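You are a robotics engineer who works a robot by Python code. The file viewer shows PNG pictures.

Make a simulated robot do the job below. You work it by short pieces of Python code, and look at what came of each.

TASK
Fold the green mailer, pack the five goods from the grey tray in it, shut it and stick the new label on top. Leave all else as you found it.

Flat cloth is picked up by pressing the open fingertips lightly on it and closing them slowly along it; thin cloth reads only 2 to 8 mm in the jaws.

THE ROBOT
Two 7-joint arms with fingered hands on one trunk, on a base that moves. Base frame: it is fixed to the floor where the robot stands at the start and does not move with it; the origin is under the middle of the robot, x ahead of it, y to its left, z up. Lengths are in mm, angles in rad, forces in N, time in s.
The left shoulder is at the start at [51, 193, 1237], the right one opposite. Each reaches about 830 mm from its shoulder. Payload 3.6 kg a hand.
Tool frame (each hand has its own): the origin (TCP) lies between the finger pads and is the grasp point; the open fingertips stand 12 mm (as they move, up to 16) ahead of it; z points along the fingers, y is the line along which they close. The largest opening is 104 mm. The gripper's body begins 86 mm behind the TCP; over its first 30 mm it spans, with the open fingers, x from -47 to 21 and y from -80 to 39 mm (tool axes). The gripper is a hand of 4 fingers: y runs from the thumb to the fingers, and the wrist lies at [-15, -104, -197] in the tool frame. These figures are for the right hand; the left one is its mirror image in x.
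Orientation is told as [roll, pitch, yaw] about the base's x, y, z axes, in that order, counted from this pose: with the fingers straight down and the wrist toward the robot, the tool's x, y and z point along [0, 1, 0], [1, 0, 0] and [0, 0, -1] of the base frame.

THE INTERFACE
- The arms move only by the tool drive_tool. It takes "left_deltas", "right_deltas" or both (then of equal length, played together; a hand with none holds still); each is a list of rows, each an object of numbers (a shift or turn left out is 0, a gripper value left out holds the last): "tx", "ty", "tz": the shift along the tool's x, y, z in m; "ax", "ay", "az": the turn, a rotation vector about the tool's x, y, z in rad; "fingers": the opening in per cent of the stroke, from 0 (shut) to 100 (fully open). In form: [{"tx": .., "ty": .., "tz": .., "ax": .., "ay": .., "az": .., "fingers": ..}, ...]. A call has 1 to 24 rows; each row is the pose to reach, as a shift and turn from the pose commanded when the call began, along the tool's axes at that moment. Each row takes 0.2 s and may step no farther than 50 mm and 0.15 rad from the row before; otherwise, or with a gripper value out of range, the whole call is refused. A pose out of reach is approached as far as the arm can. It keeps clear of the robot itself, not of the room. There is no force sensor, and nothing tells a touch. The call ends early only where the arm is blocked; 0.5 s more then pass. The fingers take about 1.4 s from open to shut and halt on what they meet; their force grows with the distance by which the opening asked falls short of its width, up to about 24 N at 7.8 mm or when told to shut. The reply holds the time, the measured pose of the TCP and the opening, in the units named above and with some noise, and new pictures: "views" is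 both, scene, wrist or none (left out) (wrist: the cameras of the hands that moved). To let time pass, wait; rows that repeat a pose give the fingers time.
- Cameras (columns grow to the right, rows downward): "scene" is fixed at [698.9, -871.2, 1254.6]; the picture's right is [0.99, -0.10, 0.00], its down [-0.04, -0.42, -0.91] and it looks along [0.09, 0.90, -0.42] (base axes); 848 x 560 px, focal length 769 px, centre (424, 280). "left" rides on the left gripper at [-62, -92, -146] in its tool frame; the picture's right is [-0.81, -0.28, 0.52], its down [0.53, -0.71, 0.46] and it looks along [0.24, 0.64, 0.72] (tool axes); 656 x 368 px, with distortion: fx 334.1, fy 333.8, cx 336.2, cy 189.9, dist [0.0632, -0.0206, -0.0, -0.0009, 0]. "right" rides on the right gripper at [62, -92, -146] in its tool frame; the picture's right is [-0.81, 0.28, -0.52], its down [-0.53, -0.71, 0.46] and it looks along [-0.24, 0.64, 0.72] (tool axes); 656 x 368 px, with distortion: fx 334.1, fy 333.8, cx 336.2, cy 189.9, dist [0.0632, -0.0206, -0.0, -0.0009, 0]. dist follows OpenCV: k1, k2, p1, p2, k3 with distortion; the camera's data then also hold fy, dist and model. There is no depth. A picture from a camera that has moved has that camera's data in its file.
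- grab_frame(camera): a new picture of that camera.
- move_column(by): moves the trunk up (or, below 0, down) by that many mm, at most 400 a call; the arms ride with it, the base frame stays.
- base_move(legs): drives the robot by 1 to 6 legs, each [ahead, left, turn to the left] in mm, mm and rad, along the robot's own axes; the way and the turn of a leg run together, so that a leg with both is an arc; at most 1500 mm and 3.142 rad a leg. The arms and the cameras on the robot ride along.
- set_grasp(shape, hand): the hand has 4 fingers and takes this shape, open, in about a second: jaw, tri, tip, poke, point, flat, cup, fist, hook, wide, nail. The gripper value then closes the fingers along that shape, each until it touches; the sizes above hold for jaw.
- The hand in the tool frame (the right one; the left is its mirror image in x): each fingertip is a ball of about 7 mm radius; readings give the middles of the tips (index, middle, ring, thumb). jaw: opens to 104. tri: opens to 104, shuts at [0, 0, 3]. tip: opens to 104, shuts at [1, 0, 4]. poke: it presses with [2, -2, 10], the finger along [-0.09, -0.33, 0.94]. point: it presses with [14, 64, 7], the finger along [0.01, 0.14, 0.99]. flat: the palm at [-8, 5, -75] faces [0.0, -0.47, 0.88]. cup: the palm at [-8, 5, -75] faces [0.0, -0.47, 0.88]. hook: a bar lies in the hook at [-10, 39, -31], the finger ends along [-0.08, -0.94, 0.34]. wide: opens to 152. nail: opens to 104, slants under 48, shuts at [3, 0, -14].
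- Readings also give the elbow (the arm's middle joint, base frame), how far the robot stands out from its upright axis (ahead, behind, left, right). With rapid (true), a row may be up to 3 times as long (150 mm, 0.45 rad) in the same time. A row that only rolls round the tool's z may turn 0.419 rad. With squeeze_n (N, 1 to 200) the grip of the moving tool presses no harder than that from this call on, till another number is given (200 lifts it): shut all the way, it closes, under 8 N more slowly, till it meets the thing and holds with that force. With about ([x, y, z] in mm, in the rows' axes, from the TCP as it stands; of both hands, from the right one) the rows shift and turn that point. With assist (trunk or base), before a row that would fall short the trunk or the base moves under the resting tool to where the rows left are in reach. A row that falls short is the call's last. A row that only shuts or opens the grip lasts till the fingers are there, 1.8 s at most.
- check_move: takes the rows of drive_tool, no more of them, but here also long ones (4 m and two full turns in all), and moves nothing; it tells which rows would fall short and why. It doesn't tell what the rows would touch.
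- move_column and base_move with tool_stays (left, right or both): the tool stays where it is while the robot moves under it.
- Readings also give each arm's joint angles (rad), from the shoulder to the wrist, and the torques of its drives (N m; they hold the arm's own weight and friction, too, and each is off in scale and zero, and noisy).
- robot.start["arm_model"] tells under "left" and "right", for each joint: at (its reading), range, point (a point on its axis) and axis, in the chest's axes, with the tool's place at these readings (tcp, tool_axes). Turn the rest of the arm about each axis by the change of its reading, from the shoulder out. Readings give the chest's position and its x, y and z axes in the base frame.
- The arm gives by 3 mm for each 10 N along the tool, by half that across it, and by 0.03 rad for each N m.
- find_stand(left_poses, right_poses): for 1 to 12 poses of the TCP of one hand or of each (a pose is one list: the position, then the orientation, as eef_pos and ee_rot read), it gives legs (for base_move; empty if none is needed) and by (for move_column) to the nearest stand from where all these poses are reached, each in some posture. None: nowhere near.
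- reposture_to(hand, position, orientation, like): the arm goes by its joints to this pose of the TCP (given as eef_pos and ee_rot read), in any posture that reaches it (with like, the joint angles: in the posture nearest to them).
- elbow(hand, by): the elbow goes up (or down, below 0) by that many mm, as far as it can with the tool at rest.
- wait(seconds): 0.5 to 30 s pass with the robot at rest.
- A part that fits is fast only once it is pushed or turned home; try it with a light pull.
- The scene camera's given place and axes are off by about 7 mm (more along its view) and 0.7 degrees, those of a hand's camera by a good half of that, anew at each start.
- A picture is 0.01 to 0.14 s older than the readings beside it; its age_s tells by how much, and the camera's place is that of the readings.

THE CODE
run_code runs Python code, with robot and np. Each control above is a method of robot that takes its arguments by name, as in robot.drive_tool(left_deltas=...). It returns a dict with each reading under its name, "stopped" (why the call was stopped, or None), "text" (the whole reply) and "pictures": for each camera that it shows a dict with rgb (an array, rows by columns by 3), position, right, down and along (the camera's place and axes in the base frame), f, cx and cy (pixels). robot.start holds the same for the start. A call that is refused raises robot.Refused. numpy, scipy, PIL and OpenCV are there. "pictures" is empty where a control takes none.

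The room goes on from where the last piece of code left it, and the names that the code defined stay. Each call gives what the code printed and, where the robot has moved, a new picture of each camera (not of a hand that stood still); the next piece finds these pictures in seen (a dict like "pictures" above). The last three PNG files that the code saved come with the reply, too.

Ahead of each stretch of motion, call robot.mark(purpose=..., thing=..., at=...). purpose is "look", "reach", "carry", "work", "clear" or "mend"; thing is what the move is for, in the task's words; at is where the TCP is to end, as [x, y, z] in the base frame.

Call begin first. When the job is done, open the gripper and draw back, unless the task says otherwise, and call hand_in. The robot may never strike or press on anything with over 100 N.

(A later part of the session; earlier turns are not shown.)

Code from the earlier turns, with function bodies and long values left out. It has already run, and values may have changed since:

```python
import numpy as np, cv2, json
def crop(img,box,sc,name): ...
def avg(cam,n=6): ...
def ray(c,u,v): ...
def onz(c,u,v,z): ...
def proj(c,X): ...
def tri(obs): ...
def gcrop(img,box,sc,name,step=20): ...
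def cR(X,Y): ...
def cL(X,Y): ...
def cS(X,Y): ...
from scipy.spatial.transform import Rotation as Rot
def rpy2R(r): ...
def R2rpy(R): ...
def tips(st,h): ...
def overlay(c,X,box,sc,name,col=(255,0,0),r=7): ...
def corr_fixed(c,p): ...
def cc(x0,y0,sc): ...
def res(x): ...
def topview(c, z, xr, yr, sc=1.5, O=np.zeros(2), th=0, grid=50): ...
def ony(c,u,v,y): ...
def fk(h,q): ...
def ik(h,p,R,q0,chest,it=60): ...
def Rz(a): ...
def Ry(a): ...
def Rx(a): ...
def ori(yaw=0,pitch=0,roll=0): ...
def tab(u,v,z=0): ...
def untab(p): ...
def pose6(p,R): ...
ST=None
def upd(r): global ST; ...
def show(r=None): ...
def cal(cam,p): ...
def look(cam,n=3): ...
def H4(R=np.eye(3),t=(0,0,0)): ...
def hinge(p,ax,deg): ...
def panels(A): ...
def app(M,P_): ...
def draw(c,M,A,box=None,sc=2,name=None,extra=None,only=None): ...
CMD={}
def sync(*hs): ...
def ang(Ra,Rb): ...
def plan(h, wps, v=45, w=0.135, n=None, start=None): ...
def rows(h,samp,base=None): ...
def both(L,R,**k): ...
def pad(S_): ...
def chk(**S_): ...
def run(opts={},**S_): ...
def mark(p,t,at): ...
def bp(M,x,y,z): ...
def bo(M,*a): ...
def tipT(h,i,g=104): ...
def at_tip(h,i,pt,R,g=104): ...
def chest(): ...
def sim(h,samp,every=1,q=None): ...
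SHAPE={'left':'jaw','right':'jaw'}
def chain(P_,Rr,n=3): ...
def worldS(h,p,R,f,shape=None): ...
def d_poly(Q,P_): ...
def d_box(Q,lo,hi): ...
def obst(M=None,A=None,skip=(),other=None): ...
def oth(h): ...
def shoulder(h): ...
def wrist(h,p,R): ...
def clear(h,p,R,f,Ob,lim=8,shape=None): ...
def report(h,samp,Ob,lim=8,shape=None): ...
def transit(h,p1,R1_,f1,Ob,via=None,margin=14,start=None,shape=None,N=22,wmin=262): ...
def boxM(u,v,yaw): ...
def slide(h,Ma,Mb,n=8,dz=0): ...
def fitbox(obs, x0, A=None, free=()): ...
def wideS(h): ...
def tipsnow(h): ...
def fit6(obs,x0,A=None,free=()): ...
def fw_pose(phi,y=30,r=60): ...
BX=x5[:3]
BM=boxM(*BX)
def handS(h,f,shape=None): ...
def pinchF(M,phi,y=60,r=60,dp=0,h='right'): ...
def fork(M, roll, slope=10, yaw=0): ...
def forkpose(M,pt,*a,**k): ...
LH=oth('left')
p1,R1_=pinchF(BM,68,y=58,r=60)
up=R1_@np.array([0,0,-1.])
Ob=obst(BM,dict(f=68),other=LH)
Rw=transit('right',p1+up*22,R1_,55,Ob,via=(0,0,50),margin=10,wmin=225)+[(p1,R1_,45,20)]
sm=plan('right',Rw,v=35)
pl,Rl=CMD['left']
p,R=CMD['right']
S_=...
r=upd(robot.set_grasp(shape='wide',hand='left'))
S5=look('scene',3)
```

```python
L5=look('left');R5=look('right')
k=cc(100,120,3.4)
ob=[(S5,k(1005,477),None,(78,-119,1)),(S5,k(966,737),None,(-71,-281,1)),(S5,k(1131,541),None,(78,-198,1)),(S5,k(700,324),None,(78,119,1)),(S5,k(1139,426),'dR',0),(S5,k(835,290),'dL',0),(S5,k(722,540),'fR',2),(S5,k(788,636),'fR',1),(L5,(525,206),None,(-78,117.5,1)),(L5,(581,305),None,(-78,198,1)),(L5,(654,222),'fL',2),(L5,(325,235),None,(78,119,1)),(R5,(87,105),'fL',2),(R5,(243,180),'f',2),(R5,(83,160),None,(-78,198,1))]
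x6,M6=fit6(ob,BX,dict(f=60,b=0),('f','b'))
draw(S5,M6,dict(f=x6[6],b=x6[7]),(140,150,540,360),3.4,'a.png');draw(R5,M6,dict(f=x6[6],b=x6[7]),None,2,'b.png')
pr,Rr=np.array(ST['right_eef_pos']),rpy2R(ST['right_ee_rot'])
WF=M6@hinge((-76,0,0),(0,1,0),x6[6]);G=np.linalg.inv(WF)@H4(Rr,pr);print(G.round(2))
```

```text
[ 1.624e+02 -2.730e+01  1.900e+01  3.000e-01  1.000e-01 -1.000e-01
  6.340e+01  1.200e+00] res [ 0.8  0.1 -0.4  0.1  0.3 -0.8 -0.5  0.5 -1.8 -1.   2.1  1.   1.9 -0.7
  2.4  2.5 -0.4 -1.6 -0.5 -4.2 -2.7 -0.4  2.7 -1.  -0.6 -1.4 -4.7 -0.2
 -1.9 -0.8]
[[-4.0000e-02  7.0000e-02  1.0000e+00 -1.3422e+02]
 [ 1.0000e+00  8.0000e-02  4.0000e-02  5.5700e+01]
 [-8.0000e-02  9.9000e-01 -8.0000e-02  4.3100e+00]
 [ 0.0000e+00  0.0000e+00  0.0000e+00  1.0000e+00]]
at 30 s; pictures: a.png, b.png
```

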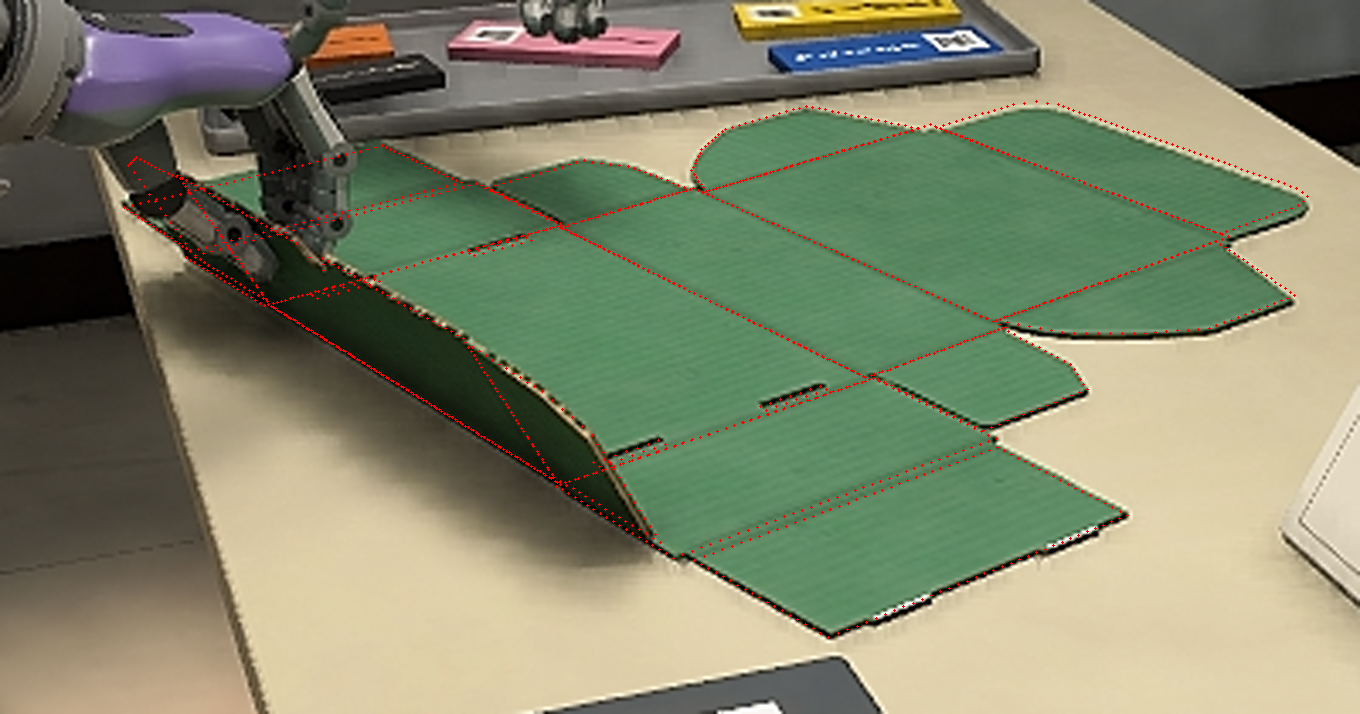

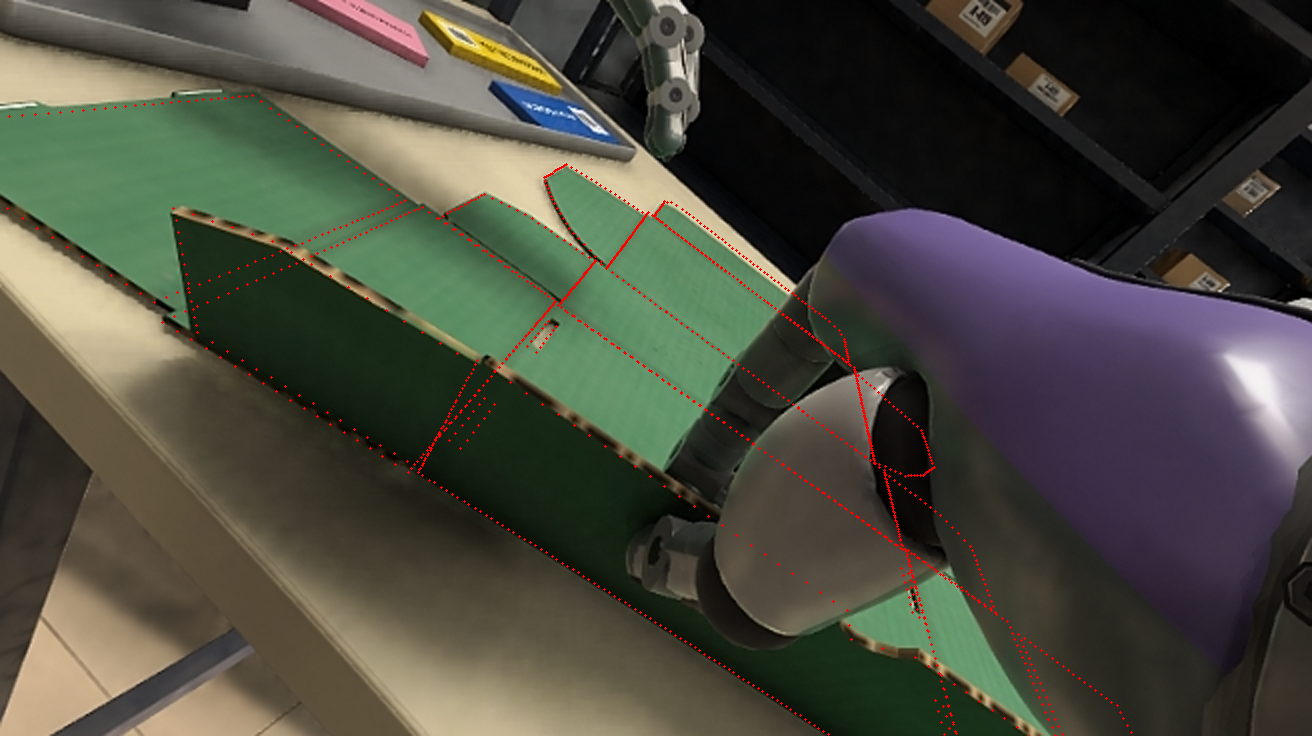

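```python
BX=x6[:3];BM=boxM(*BX);phi0=x6[6]
G=np.linalg.inv(BM@hinge((-76,0,0),(0,1,0),phi0))@H4(CMD['right'][1],CMD['right'][0])
def holdR(M,phi,dp=0,dz=0):
    T=M@hinge((-76,0,0),(0,1,0),phi)@G
    return T[:3,3]+[0,0,dz],Rot.from_rotvec(M[:3,1]*np.radians(dp)).as_matrix()@T[:3,:3],0
for cand in [(135,-85,20),(150,-85,22),(150,-75,25)]:
    M2=boxM(*cand);ML=M2@hinge((0,-140,0),(1,0,0),16)
    print(cand)
    for M,phi,dp in [(ML,66,0),(M2,120,-12),(M2,42,-10)]:
        p,R,f=holdR(M,phi,dp);q,e,mg,P_=ik('right',p,R,ST['right_joint angles'],chest());print('  R',q.round(2),round(e),clear('right',p,R,0,obst(),25))
    for pt,ro,yw in [((150,205,35),55,12),((150,100,35),55,5)]:
        p,R,f=forkpose(M2,pt,ro,10,yw);q,e,mg,P_=ik('left',p,R,ST['left_joint angles'],chest());print('  L',q.round(2),round(e),clear('left',p,R,f,obst(ML,dict(f=66)),25))
```

```text
(135, -85, 20)
  R [ 1.24  0.93 -1.05  2.37  0.41 -0.95  1.14] 0 W233 
  R [ 1.8   0.41 -1.43  1.62  1.18 -1.38  0.78] 0 W437 
  R [ 0.68  0.79 -1.14  2.21 -1.16 -0.79  1.59] 0 W297 
  L [ 0.9   0.43  0.12  1.19  1.77 -1.32  1.08] 0 W528 table:f2_3 9, tray:palm 8, iL:th_5 21
  L [ 1.09  0.3  -0.04  1.01  1.71 -1.3   1.03] 0 W548 table:f2_3 9, b:f0_9 18, lid:f0_9 16, bL:th_2 18, dL:f0_9 17, iL:wr1 20
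(150, -85, 22)
  R [ 1.28  0.94 -1.06  2.31  0.49 -0.88  1.07] 0 W253 
  R [ 1.8   0.4  -1.42  1.55  1.19 -1.37  0.7 ] 0 W451 
  R [ 0.7   0.8  -1.09  2.18 -1.14 -0.7   1.62] 0 W303 
  L [ 0.9   0.42  0.13  1.2   1.75 -1.29  1.09] 0 W524 table:f2_3 9, tray:palm 8, iL:th_5 21
  L [ 2.97 -0.36 -0.06  0.03  1.59 -1.68 -3.  ] 743 W548 table:f2_3 9, b:f0_9 18, lid:f0_9 16, bL:th_2 18, dL:f0_9 17, iL:wr1 20
(150, -75, 25)
  R [ 1.31  0.94 -1.08  2.28  0.56 -0.83  1.01] 0 W261 
  R [ 1.8   0.38 -1.42  1.54  1.2  -1.36  0.65] 0 W453 
  R [ 0.69  0.81 -1.06  2.17 -1.15 -0.62  1.65] 0 W306 
  L [ 0.81  0.43  0.18  1.31  1.74 -1.25  1.14] 0 W507 table:f2_3 9, tray:palm 5, iL:th_5 21
  L [ 1.02  0.31  0.01  1.11  1.68 -1.23  1.08] 0 W532 table:f2_3 9, b:f0_9 18, lid:f0_9 16, bL:th_2 18, dL:f0_9 17, iL:wr1 20
at 30 s; pictures: none, as the robot has not moved
```

```python
BX2=np.array([140,-95,21.]);BM2=boxM(*BX2);ML=BM2@hinge((0,-140,0),(1,0,0),16)
Rw=[]
for t in np.linspace(0,1,7)[1:]:
    M=boxM(*(BX*(1-t)+BX2*t))@hinge((0,-140,0),(1,0,0),16*t**1.3)
    Rw.append((*holdR(M,phi0+2*t,dz=3*min(1,3*t)),16))
pS,RS,_=forkpose(BM2,(165,225,95),50,10,14)
Ob=obst(ML,dict(f=66));Ob['R']=obst(other=worldS('right',*Rw[-1][:3]))['other']
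Lw=transit('left',pS,RS,100,Ob)
S_=both(Lw,Rw);chk(**S_);report('left',S_['left'],Ob,20)
```

```text
left transit worst 0.0
17 rows: every row is in reach
left fingertips at the last pose, as now bent (base frame): [[632.0, 394.0, 904.0], [623.0, 384.0, 893.0], [613.0, 379.0, 881.0], [511.0, 384.0, 1015.0]]
right fingertips at the last pose, as now bent (base frame): [[529.0, 79.0, 912.0], [537.0, 71.0, 908.0], [546.0, 56.0, 905.0], [521.0, 71.0, 907.0]]
   1 [151. 178.  83.] W551 bL:f1_9 9
   2 [152. 178.  90.] W559 bL:f1_9 17
   3 [152. 178.  96.] W566 
   4 [153. 178. 102.] W572 
   5 [153. 178. 108.] W576 
   6 [153. 178. 112.] W578 
   7 [154. 178. 117.] W578 
   8 [154. 178. 121.] W577 
   9 [155. 178. 126.] W575 
   10 [156. 178. 130.] W571 
   11 [157. 178. 135.] W566 
   12 [159. 179. 140.] W559 
   13 [160. 179. 145.] W551 
   14 [161. 179. 150.] W540 
   15 [162. 180. 155.] W529 
   16 [164. 180. 159.] W515 
   17 [164. 180. 164.] W501
at 30 s; pictures: scene
```

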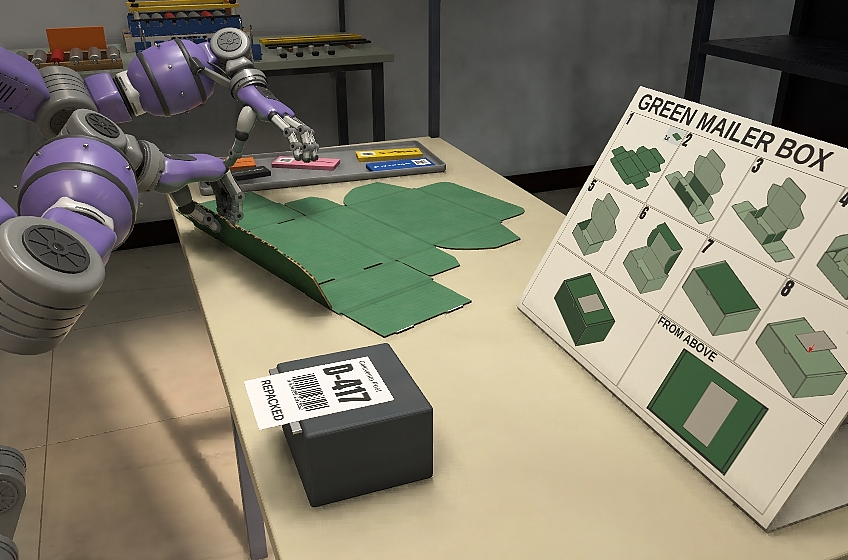

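```python
mark('carry','green mailer',S_['right'][-1][0])
run(**S_)
S5=look('scene',3);L5=look('left');R5=look('right')
draw(S5,ML,dict(f=66),(140,100,560,380),3.2,'a.png');draw(L5,ML,dict(f=66),None,2,'b.png',extra=tips(ST,'left'));draw(R5,ML,dict(f=66),None,2,'c.png')
```

```text
left err [-0.3  0.2 -1.9] ang 0.003 gap 152.0 q [ 0.91  0.43  0.21  1.36  1.68 -1.34  1.19] elb [-217.  286.  104.]
right err [ 0.4 -1.  -0.4] ang 0.005 gap 0.7 q [ 1.28  1.   -1.09  2.36  0.43 -0.87  1.15] elb [-210. -483.  226.]
at 34 s; pictures: scene, right, left, a.png, b.png, c.png
```

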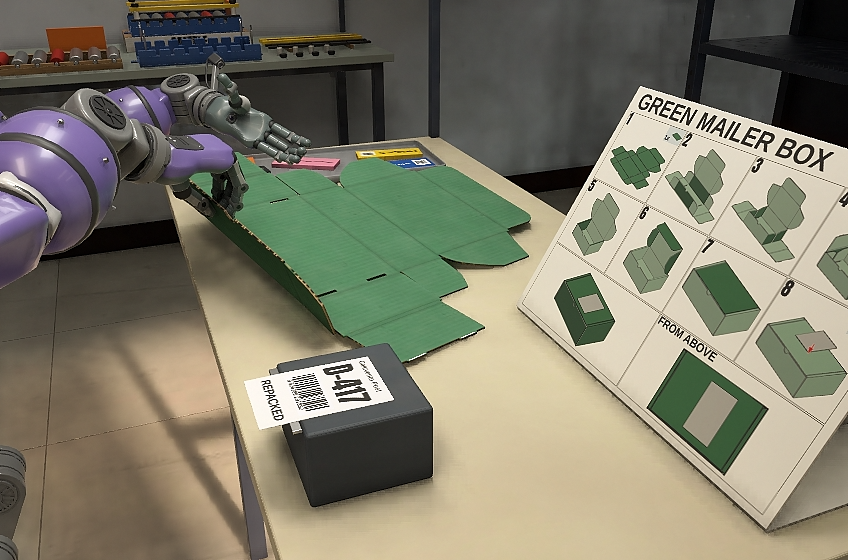

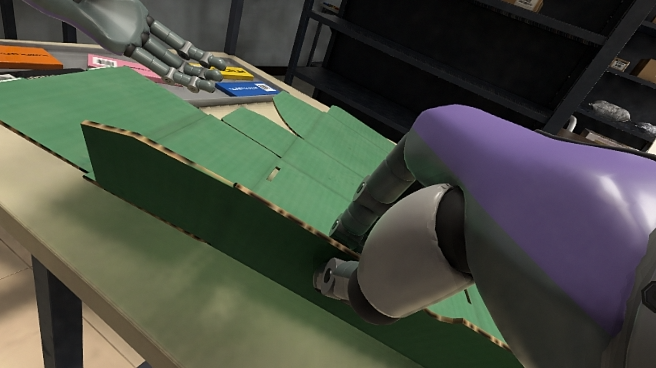

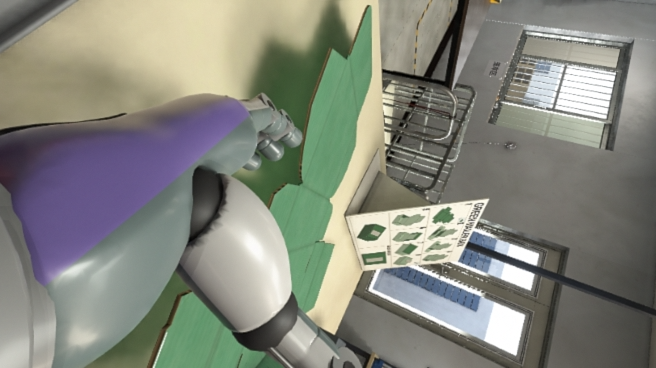

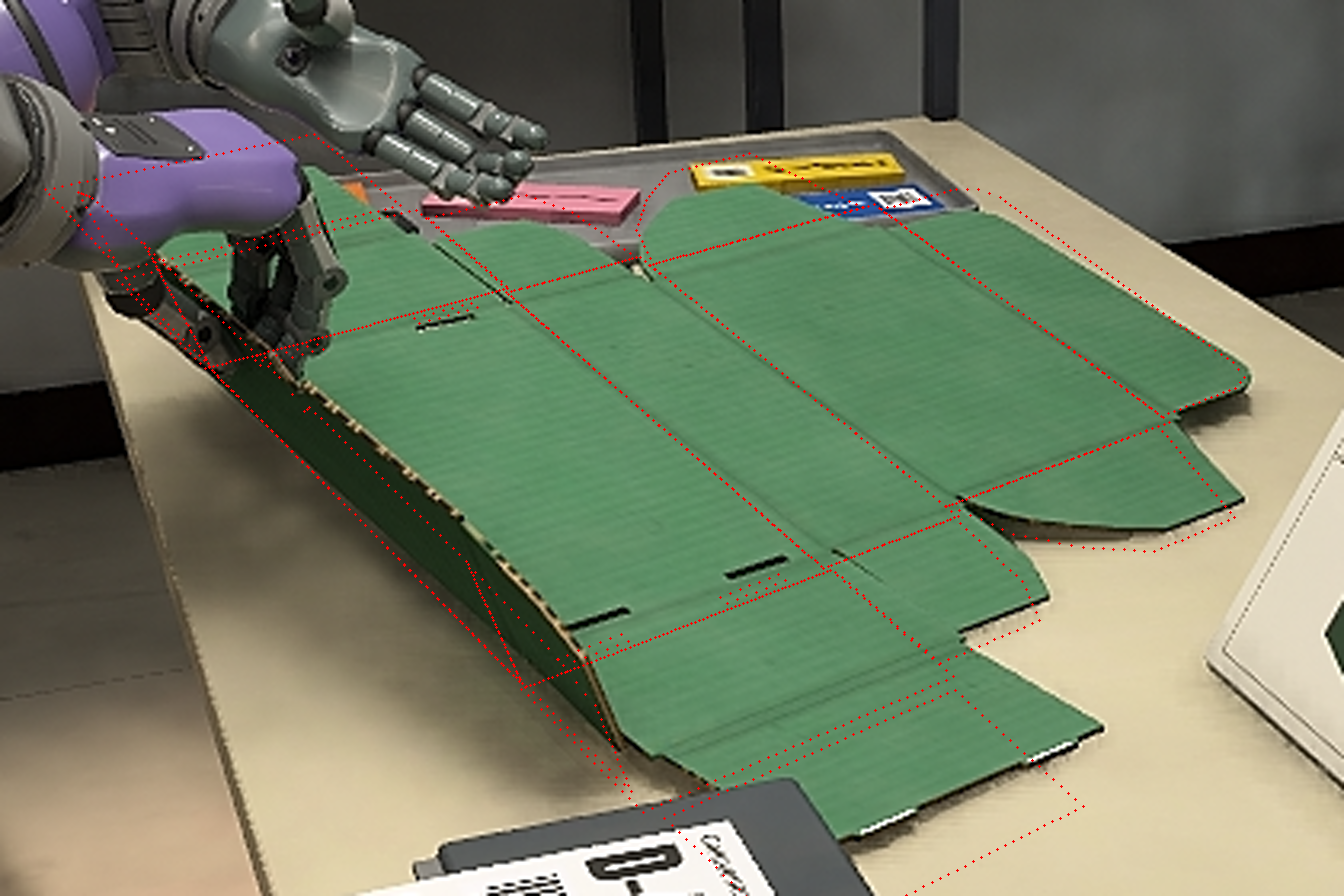

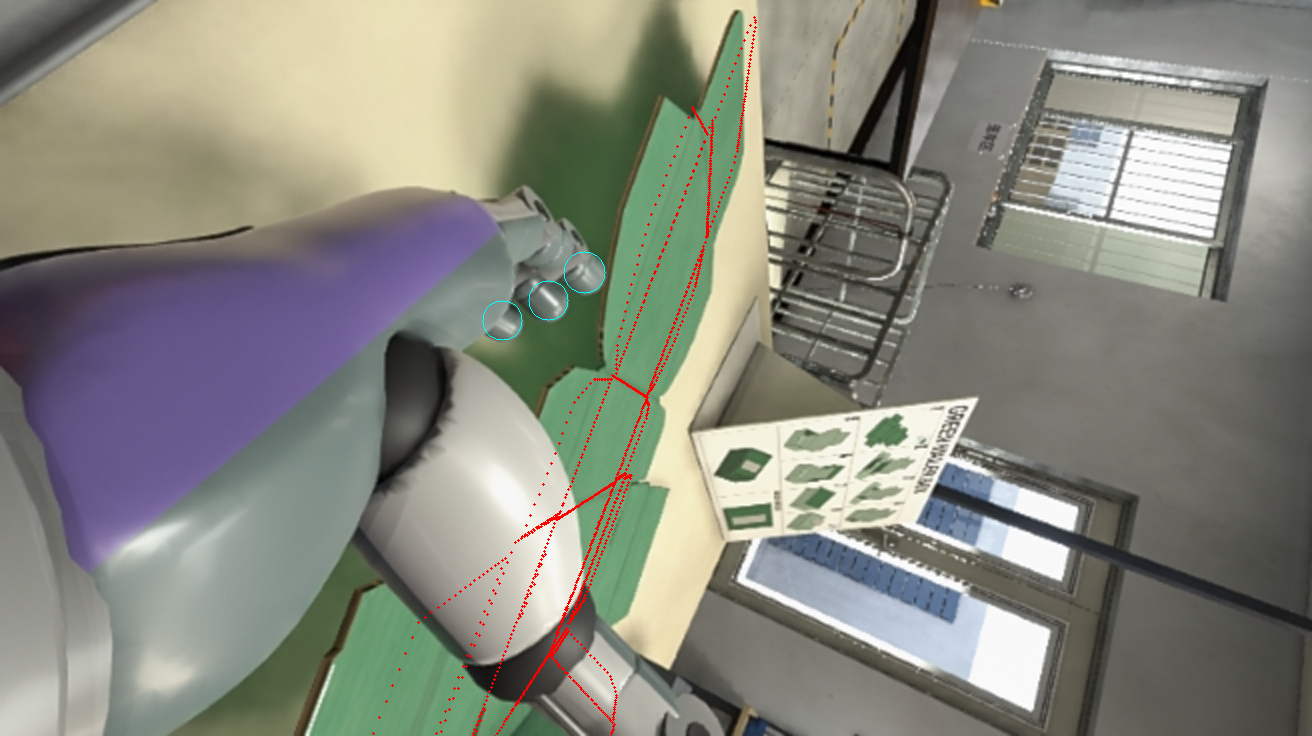

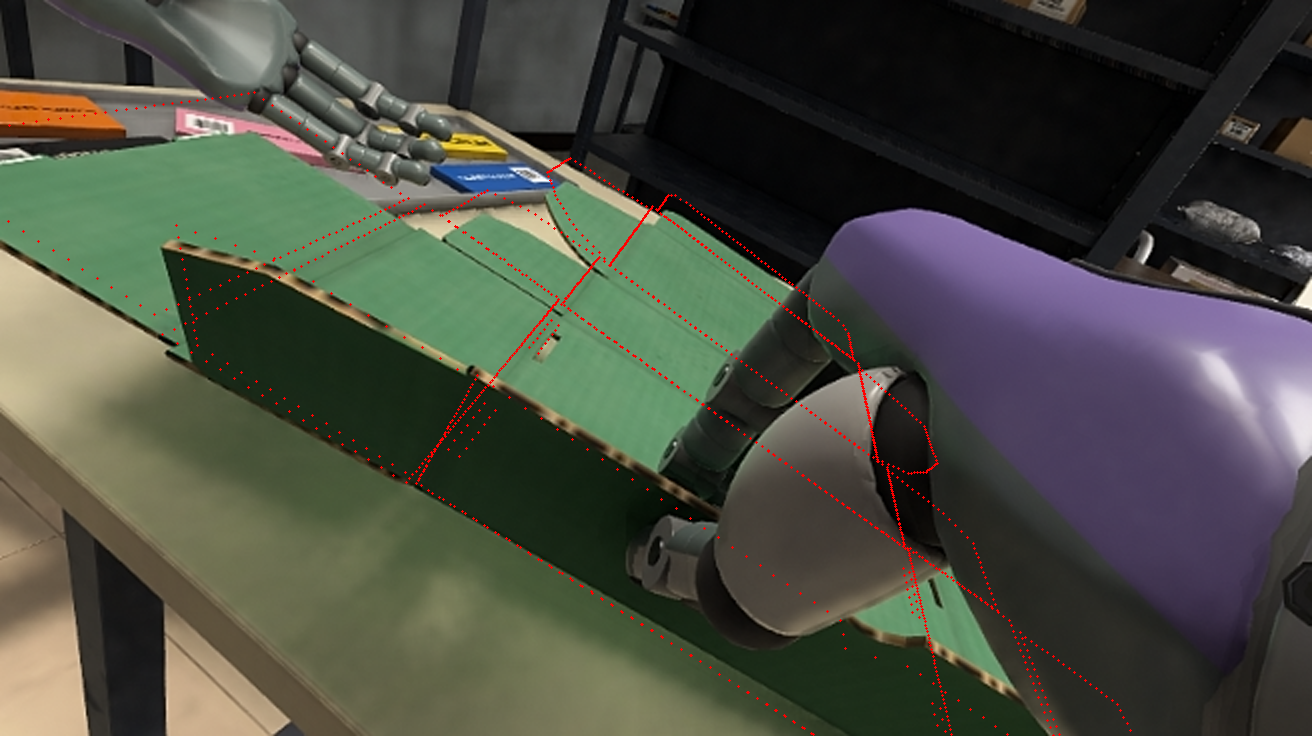

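```python
k=cc(140,100,3.2);k2=cc(0,0,2)
ob=[(S5,k(835,550),None,(78,-119,1)),(S5,k(512,302),None,(78,119,1)),(S5,k(958,496),'dR',0),(S5,k(652,280),'dL',0),(S5,k(1178,413),'lid',1),(L5,k2(664,97),'dL',4),(R5,k2(563,314),None,(78,119,1)),(R5,k2(165,243),'fL',2),(R5,k2(470,368),'f',2),(R5,k2(250,131),'iL',2),(R5,k2(166,351),'oL',3),(S5,k(462,516),'f',6)]
x6,M6=fit6(ob,BX2,dict(f=64,b=0,oL=0,lid=0,dL=0),('f','b','oL','lid'))
A6=dict(f=x6[6],b=x6[7],oL=x6[8],lid=x6[9]);P6=panels(A6);M2i=np.linalg.inv(BM2)
for n in ('base','b','bL','dL','iL'): print(n,app(M2i@M6,P6[n]).round().tolist())
Ob=obst(M6,A6,other=oth('right'))
Lw=[forkpose(BM2,(163,212,60),60,10,12),(*forkpose(BM2,(162,198,37),62,10,10),25),(*forkpose(BM2,(160,170,33),62,10,8),25),(*forkpose(BM2,(160,98,33),62,9,4),30)]
sm=plan('left',Lw);chk(left=sm);report('left',sm,Ob,15)
```

```text
[ 143.6 -103.7   21.6   43.3    2.6   11.8   63.     1.     0.3    1.4] res [ 1.  -0.1 -0.3  0.4 -0.3 -0.6  0.9  0.5 -0.1 -0.2 -0.7  1.8 -1.7 -0.8
  0.4 -1.5 -1.3  0.6  0.3 -0.2  1.1  0.7  1.1  0.5]
base [[-76.0, -128.0, 22.0], [76.0, -126.0, 15.0], [76.0, 109.0, 64.0], [-76.0, 107.0, 71.0]]
b [[76.0, -124.0, 16.0], [154.0, -123.0, 14.0], [154.0, 107.0, 62.0], [76.0, 106.0, 64.0]]
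bL [[79.0, 106.0, 64.0], [79.0, 176.0, 78.0], [136.0, 177.0, 77.0], [148.0, 154.0, 72.0], [152.0, 107.0, 62.0]]
dL [[156.0, 99.0, 60.0], [168.0, 128.0, 66.0], [190.0, 150.0, 70.0], [218.0, 167.0, 74.0], [272.0, 167.0, 74.0], [293.0, 99.0, 59.0]]
iL [[-73.0, 190.0, 89.0], [73.0, 191.0, 82.0], [71.0, 266.0, 98.0], [-71.0, 265.0, 105.0]]
6 rows: every row is in reach
left fingertips at the last pose, as now bent (base frame): [[706.0, 288.0, 839.0], [695.0, 278.0, 831.0], [682.0, 273.0, 821.0], [599.0, 315.0, 962.0]]
   1 [174. 176. 142.] W515 
   2 [181. 168. 121.] W530 
   3 [188. 150. 110.] W539 table:f2_3 10
   4 [197. 127. 108.] W544 table:f2_3 8
   5 [208. 100. 108.] W551 table:f2_3 8
   6 [219.  74. 107.] W559 table:f2_3 7, lid:f0_9 11, dL:f0_9 12
at 34 s; pictures: scene
```

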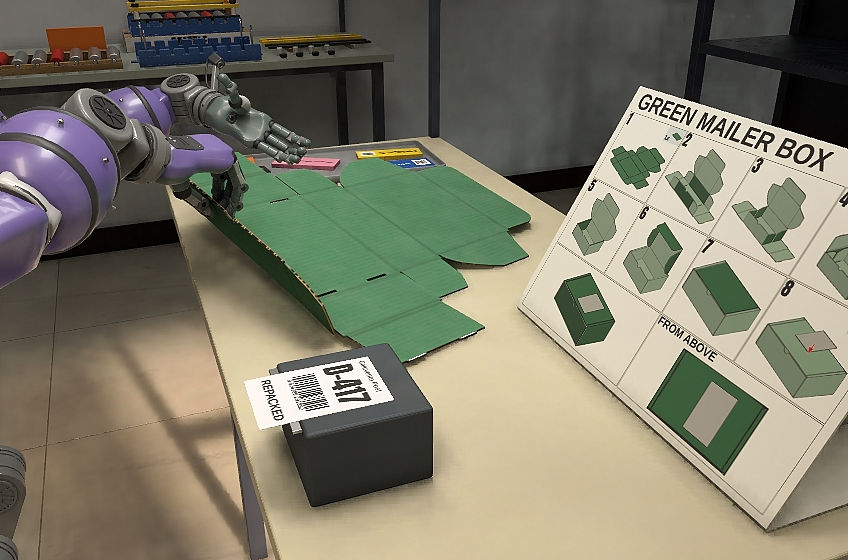

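```python
Lw[-1]=(*forkpose(BM2,(158,90,34),62,9,4),30)
mark('reach','green mailer',Lw[-1][0])
run(left=plan('left',Lw,v=35))
def bw_pose(M,phi,r=None,y=98):
    r=r or np.interp(phi,[25,45,60,75,90],[88,84,76,67,61])
    ro=np.interp(phi,[25,45,60,75,90,150],[62,46,32,18,6,-6]);sl_=np.interp(phi,[25,100,150],[9,9,15])
    a=np.radians(phi);e=np.array([np.cos(a),0,np.sin(a)]);n=np.array([np.sin(a),0,-np.cos(a)])
    p,R,f=forkpose(M,np.array([76,y,0])+r*e,ro,sl_,np.interp(phi,[25,90],[4,0]))
    Q,rr,lab=worldS('left',p,R,100,'wide');idx=[9,19,29]
    d=((app(np.linalg.inv(M),Q[idx])-[76,0,0])@n-rr[idx]-1.5).min()
    return p-M[:3,:3]@n*d,R,100
def holdR(M,phi,dp=0,dz=0,dr=0):
    T=M@hinge((-76,0,0),(0,1,0),phi)@H4(t=(dr,0,0))@G
    return T[:3,3]+[0,0,dz],Rot.from_rotvec(M[:3,1]*np.radians(dp)).as_matrix()@T[:3,:3],0
Rw=[(*holdR(BM2@hinge((0,-140,0),(1,0,0),16*(1-t)),65+8*t,dr=2.5*t,dz=3*(1-t)),14) for t in (.25,.5,.75,1)]+[(*holdR(BM2,a,dr=3),10) for a in (82,90,97)]
smR=plan('right',Rw);n=len(smR)
smL=[(*CMD['left'],100)]*2+plan('left',[bw_pose(BM2,30,y=94),bw_pose(BM2,38,y=96)],n=n-2)
smL+=plan('left',[(*bw_pose(BM2,a),14) for a in (46,54,62)],start=smL[-1])
chk(left=smL,right=smR)
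mark('work','green mailer',smL[-1][0])
run(left=smL,right=smR)
S5=look('scene',3);L5=look('left');R5=look('right')
draw(S5,BM2,dict(f=97,b=62),(140,40,560,380),2.8,'a.png',extra=tips(ST,'left'));draw(R5,BM2,dict(f=97,b=62),None,2,'c.png')
```

```text
left err [-1.7 -2.2 -1.4] ang 0.005 gap 152.0 q [ 1.15  0.22  0.03  0.9   1.63 -1.33  1.1 ] elb [-148.  221.  125.]
12 rows: every row is in reach
left fingertips at the last pose, as now bent (base frame): [[670.0, 259.0, 875.0], [663.0, 255.0, 860.0], [656.0, 255.0, 845.0], [522.0, 268.0, 949.0]]
right fingertips at the last pose, as now bent (base frame): [[539.0, 117.0, 852.0], [550.0, 105.0, 852.0], [560.0, 93.0, 854.0], [534.0, 106.0, 856.0]]
left err [-0.8  0.9 -1.6] ang 0.008 gap 152.0 q [ 0.99  0.26  0.04  1.22  1.62 -1.37  0.7 ] elb [-187.  229.   97.]
right err [-0.4 -1.9  0.8] ang 0.008 gap 0.0 q [ 1.58  0.55 -1.23  1.91  0.9  -1.42  0.81] elb [-105. -378.  227.]
at 39 s; pictures: scene, right, left, a.png, c.png
```

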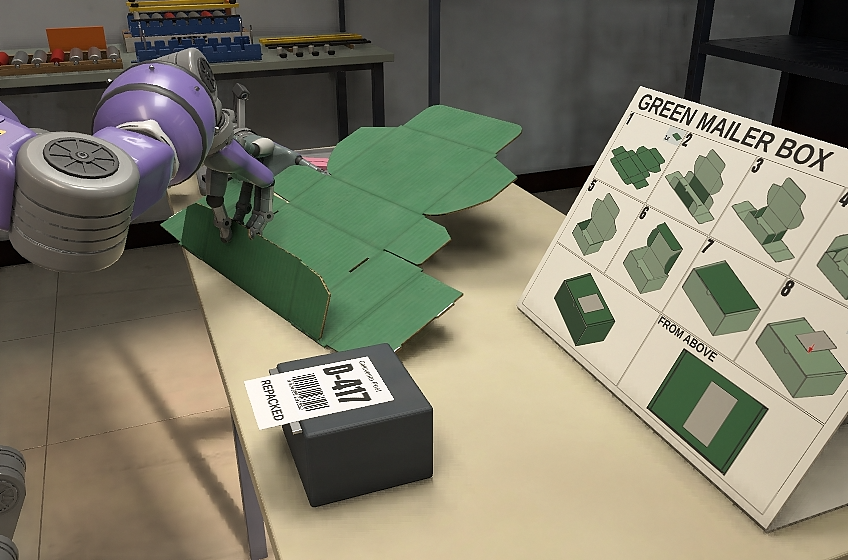

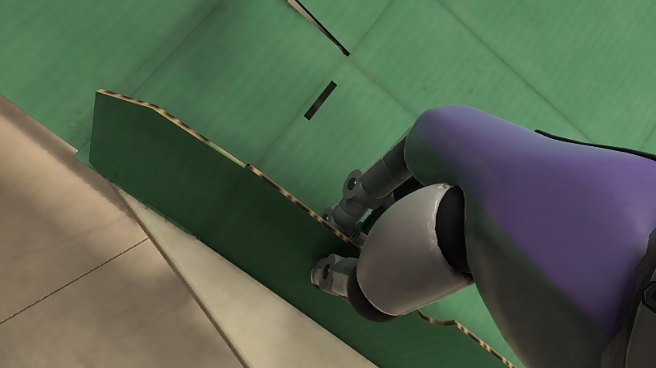

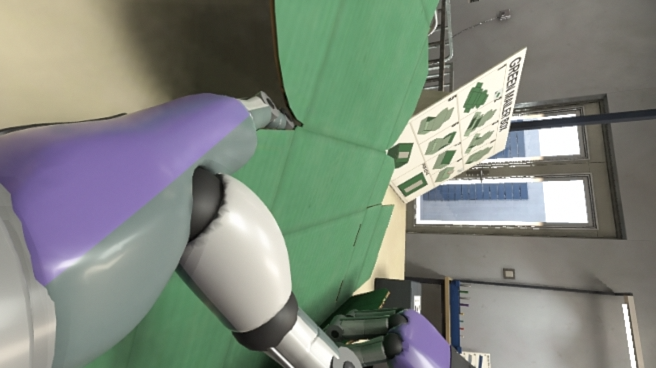

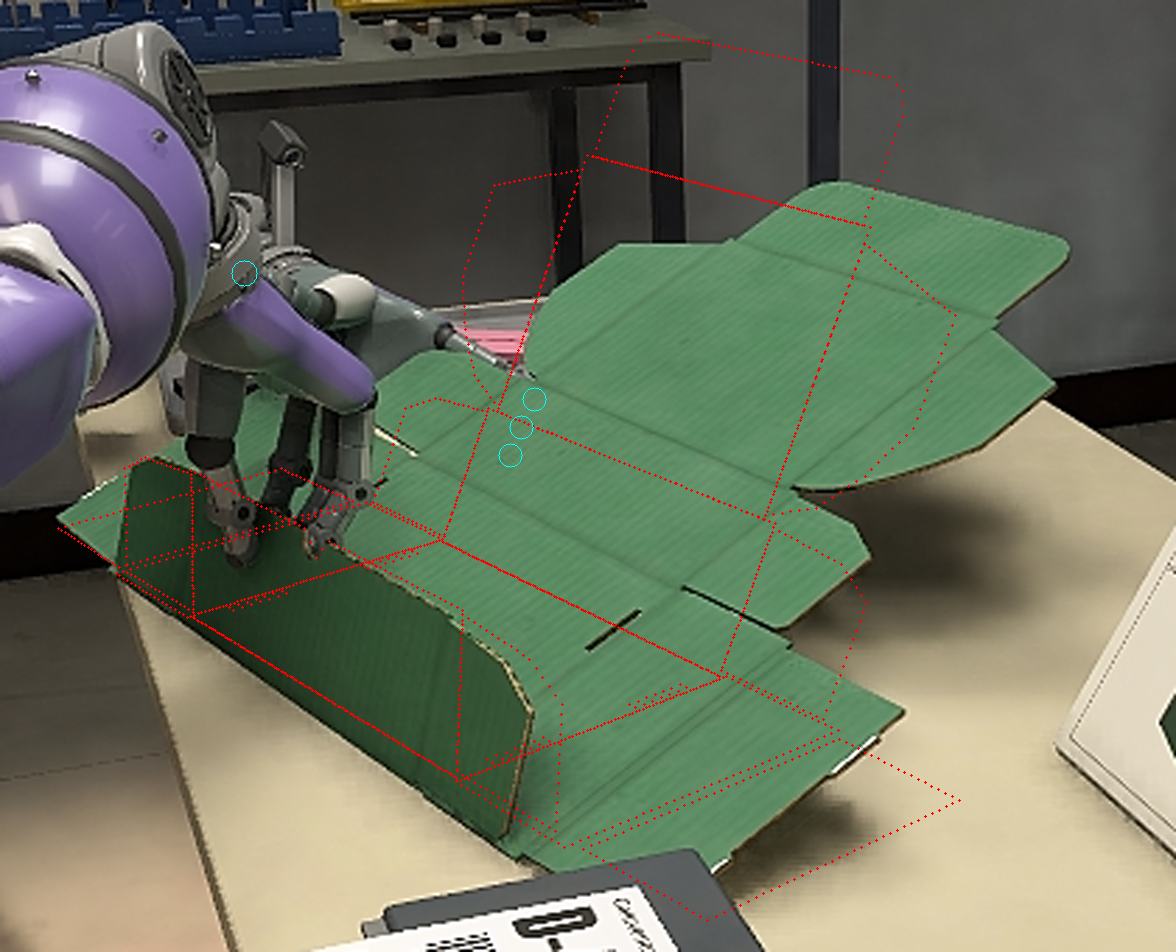

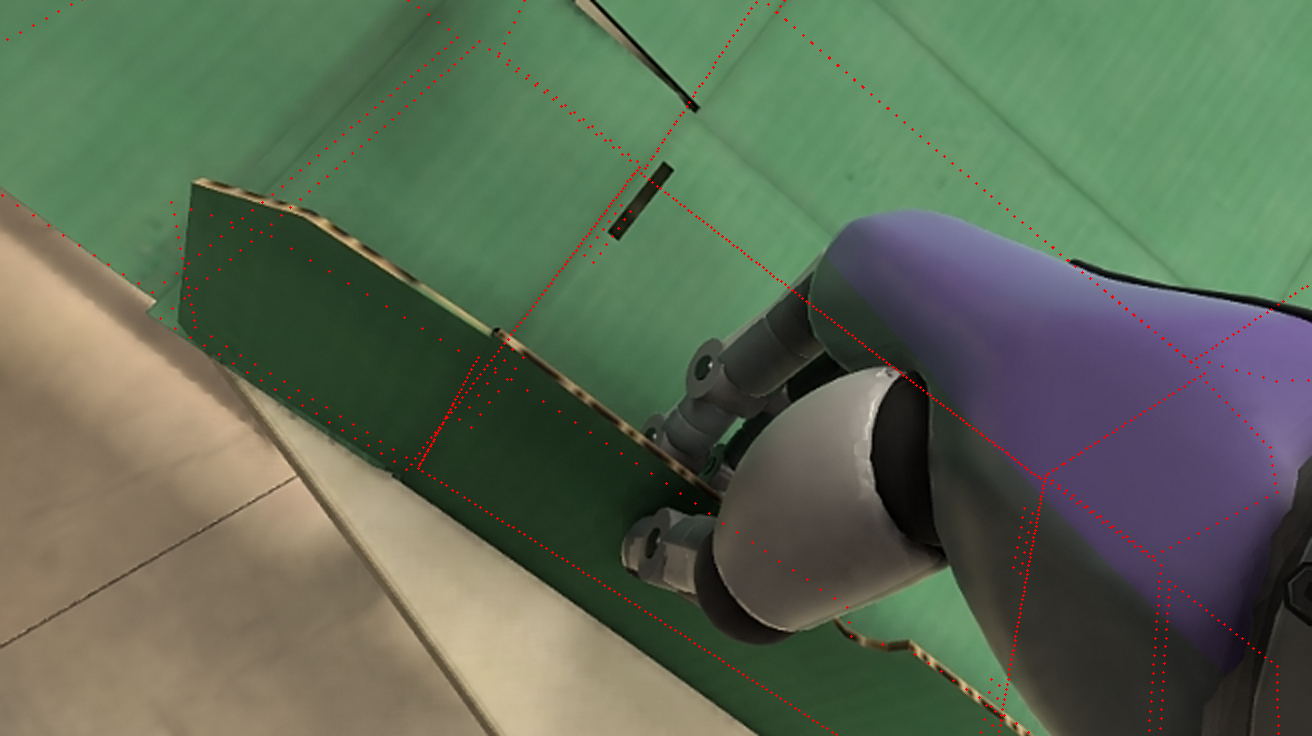

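```python
k=cc(140,40,2.8);k2=cc(0,0,2)
ob=[(S5,k(682,587),None,(78,-119,1)),(S5,k(417,455),None,(78,119,1)),(S5,k(793,488),'dR',0),(S5,k(533,378),'dL',0),(S5,k(995,320),'lid',1),(S5,k(1056,384),'dR',4),(S5,k(620,244),'dL',4),(R5,k2(697,107),None,(78,119,1)),(R5,k2(193,180),'fL',2),(R5,k2(496,330),'f',2),(R5,k2(147,312),'oL',3),(R5,k2(395,475),None,(-78,119,0)),(S5,k(532,712),'fR',2),(S5,k(792,643),'oR',2),(S5,k(904,710),'iR',2),(S5,k(57,517),'iL',3)]
x6,M6=fit6(ob,BX2,dict(f=84,b=5,oL=0,lid=0,dL=0,oR=0),('f','b','lid','oL','oR'))
A6=dict(f=x6[6],b=x6[7],lid=x6[8],oL=x6[9],oR=x6[10]);P6=panels(A6)
for n in ('base','f','b'): print(n,app(M2i@M6,P6[n]).round().tolist())
print('L',app(M2i,tips(ST,'left')).round().tolist(),'R',app(M2i,tips(ST,'right')).round().tolist())
pr,Rr=np.array(ST['right_eef_pos']),rpy2R(ST['right_ee_rot'])
print((np.linalg.inv(M6@hinge((-76,0,0),(0,1,0),x6[6]))@H4(Rr,pr)).round(2));print(ST['right_joint torques'],ST['left_joint torques'],ST['right_fingertips'])
```

```text
[ 1.252e+02 -1.021e+02  1.780e+01  2.810e+01 -2.030e+01 -0.000e+00
  1.264e+02  2.600e+00  1.000e-01  1.200e+00  1.800e+00] res [ 0.7  0.2  0.6 -0.7 -0.4 -0.6  1.9  0.   0.9 -0.1  1.   0.4  0.5 -1.2
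 -1.   0.1  1.6 -1.8 -2.4  1.  -0.1  0.4 -1.3  2.1  0.8  0.1 -0.1 -1.1
  1.1  0.1  0.9 -0.5]
base [[-94.0, -117.0, 2.0], [48.0, -125.0, 55.0], [61.0, 115.0, 54.0], [-81.0, 122.0, 2.0]]
f [[-94.0, -115.0, 2.0], [-81.0, 120.0, 2.0], [-59.0, 119.0, 77.0], [-65.0, 12.0, 77.0], [-69.0, 2.0, 66.0], [-66.0, -10.0, 77.0], [-72.0, -116.0, 77.0]]
b [[48.0, -123.0, 55.0], [120.0, -127.0, 85.0], [133.0, 108.0, 85.0], [61.0, 112.0, 54.0]]
L [[130.0, 99.0, 74.0], [121.0, 100.0, 60.0], [116.0, 104.0, 44.0], [15.0, 194.0, 147.0]] R [[-63.0, 66.0, 53.0], [-62.0, 48.0, 52.0], [-62.0, 29.0, 56.0], [-73.0, 58.0, 57.0]]
[[-1.0000e-02 -7.0000e-02  1.0000e+00 -1.3418e+02]
 [ 9.9000e-01  1.4000e-01  2.0000e-02  5.5070e+01]
 [-1.4000e-01  9.9000e-01  7.0000e-02  2.6500e+00]
 [ 0.0000e+00  0.0000e+00  0.0000e+00  1.0000e+00]]
[12.61, -1.17, 8.21, 5.15, -0.52, 1.41, 0.02] [12.41, 1.5, 0.11, 4.14, 1.33, -0.71, -0.14] [[9.4, 4.8, 3.5], [-9.5, 4.0, 3.6], [-28.2, 1.9, -0.6], [2.3, -7.3, 1.8]]
at 39 s; pictures: none, as the robot has not moved
```

```python
fc=untab(bp(M6,-76,0,0));yw=x6[2]
BX=np.array([fc[0]+76*np.cos(np.radians(yw)),fc[1]+76*np.sin(np.radians(yw)),yw]);BM=boxM(*BX);print(BX)
G=np.linalg.inv(M6@hinge((-76,0,0),(0,1,0),x6[6]))@H4(CMD['right'][1],CMD['right'][0])
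Rp=bo(BM,0,0);pp=at_tip('right',1,bp(BM,-24,60,9.2),Rp)
a1=holdR(M6,100,dp=4,dr=-1);a2=holdR(M6,84,dp=16,dr=-2)
Rw=[(*a1,14),(*a2,14),(pp+[0,0,42]+BM[:3,0]*-22,bo(BM,0,-5),62),(pp+[0,0,28],Rp,100),(pp+[0,0,12],Rp,100,14),(pp+[0,0,-7],Rp,100,9)]
sm=plan('right',Rw);chk(right=sm)
report('right',sm,obst(M6,{**A6,'f':67},other=oth('left')))
print(clear('right',pp,Rp,100,obst(BM,dict(f=67,b=135)),15))
```

```text
[ 129.70961403 -100.66549833   17.84495594]
14 rows: every row is in reach
right fingertips at the last pose, as now bent (base frame): [[508.0, 120.0, 802.0], [518.0, 103.0, 803.0], [526.0, 87.0, 806.0], [502.0, 107.0, 804.0]]
   1 [ 50. -67.  59.] W323 
   2 [ 42. -69.  60.] W286 
   3 [ 33. -72.  61.] W254 
   4 [ 21. -76.  59.] W236 f:th_6 6
   5 [ 16. -75.  58.] W234 f:th_9 -3
   6 [ 13. -72.  57.] W237 f:th_8 -9
   7 [ 11. -69.  57.] W242 f:th_8 -3
   8 [  8. -66.  57.] W248 f:th_8 5
   9 [ 14. -63.  52.] W263 f:th_7 4
   10 [ 23. -60.  46.] W280 f:th_6 -0
   11 [ 28. -59.  38.] W292 base:f1_9 3, f:th_6 -5
   12 [ 28. -59.  25.] W295 base:f0_9 -8, f:th_5 -9
   13 [ 28. -59.  16.] W298 table:f1_9 5, base:f2_8 -8, f:th_4 -13
   14 [ 28. -59.   7.] W301 table:f1_9 -4, base:f1_6 -9, f:th_3 -9
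W299 table:f1_9 4, base:f1_9 1, f:th_2 -2, lid:palm 7, tuck:wr2 -1
at 39 s; pictures: scene
```

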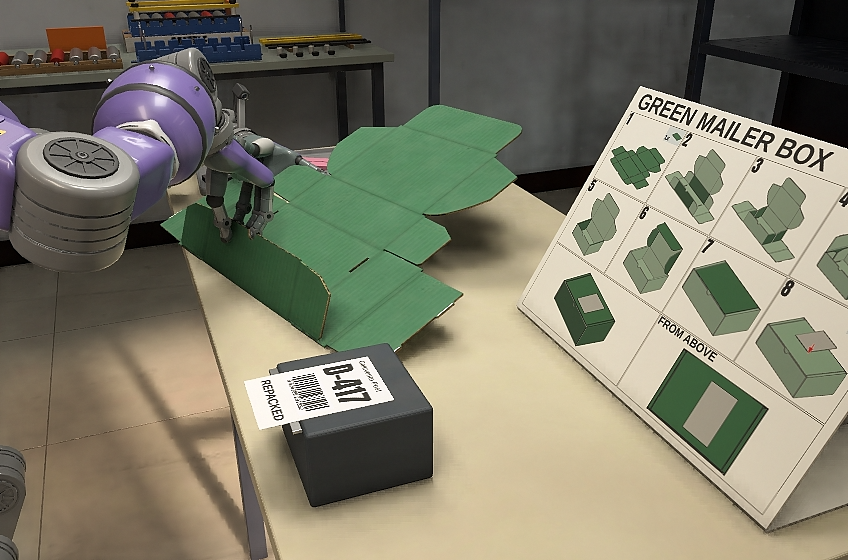

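```python
Rw=[(*a1,14),(*a2,14),(pp+[0,0,35]+BM[:3,0]*-24,bo(BM,0,-5),62),(pp+[0,0,26]+BM[:3,0]*-6,Rp,100),(pp+[0,0,12],Rp,100,14),(pp+[0,0,-7],Rp,100,9)]
mark('work','green mailer',pp)
run(right=plan('right',Rw))
print(ST['right_joint torques'],ST['left_joint torques'],ST['right_fingertips'])
S5=look('scene',3);L5=look('left');R5=look('right')
draw(S5,BM,dict(f=67,b=52),(140,40,560,380),2.8,'a.png',extra=tips(ST,'left'));draw(R5,BM,dict(f=67,b=52),None,2,'c.png')
```

```text
right err [-0.2 -0.4 10.6] ang 0.041 gap 95.7 q [ 1.37  0.59 -1.3   2.14  0.38 -1.42  1.09] elb [-142. -388.  178.]
[3.97, 2.41, 0.48, -1.45, 1.06, -0.25, -0.03] [13.18, 0.7, 0.88, 5.44, 2.06, -0.65, -0.16] [[6.0, 67.9, -0.5], [-11.5, 51.5, 1.5], [-28.0, 58.8, -0.6], [0.2, -60.4, 1.7]]
at 43 s; pictures: scene, right, a.png, c.png
```

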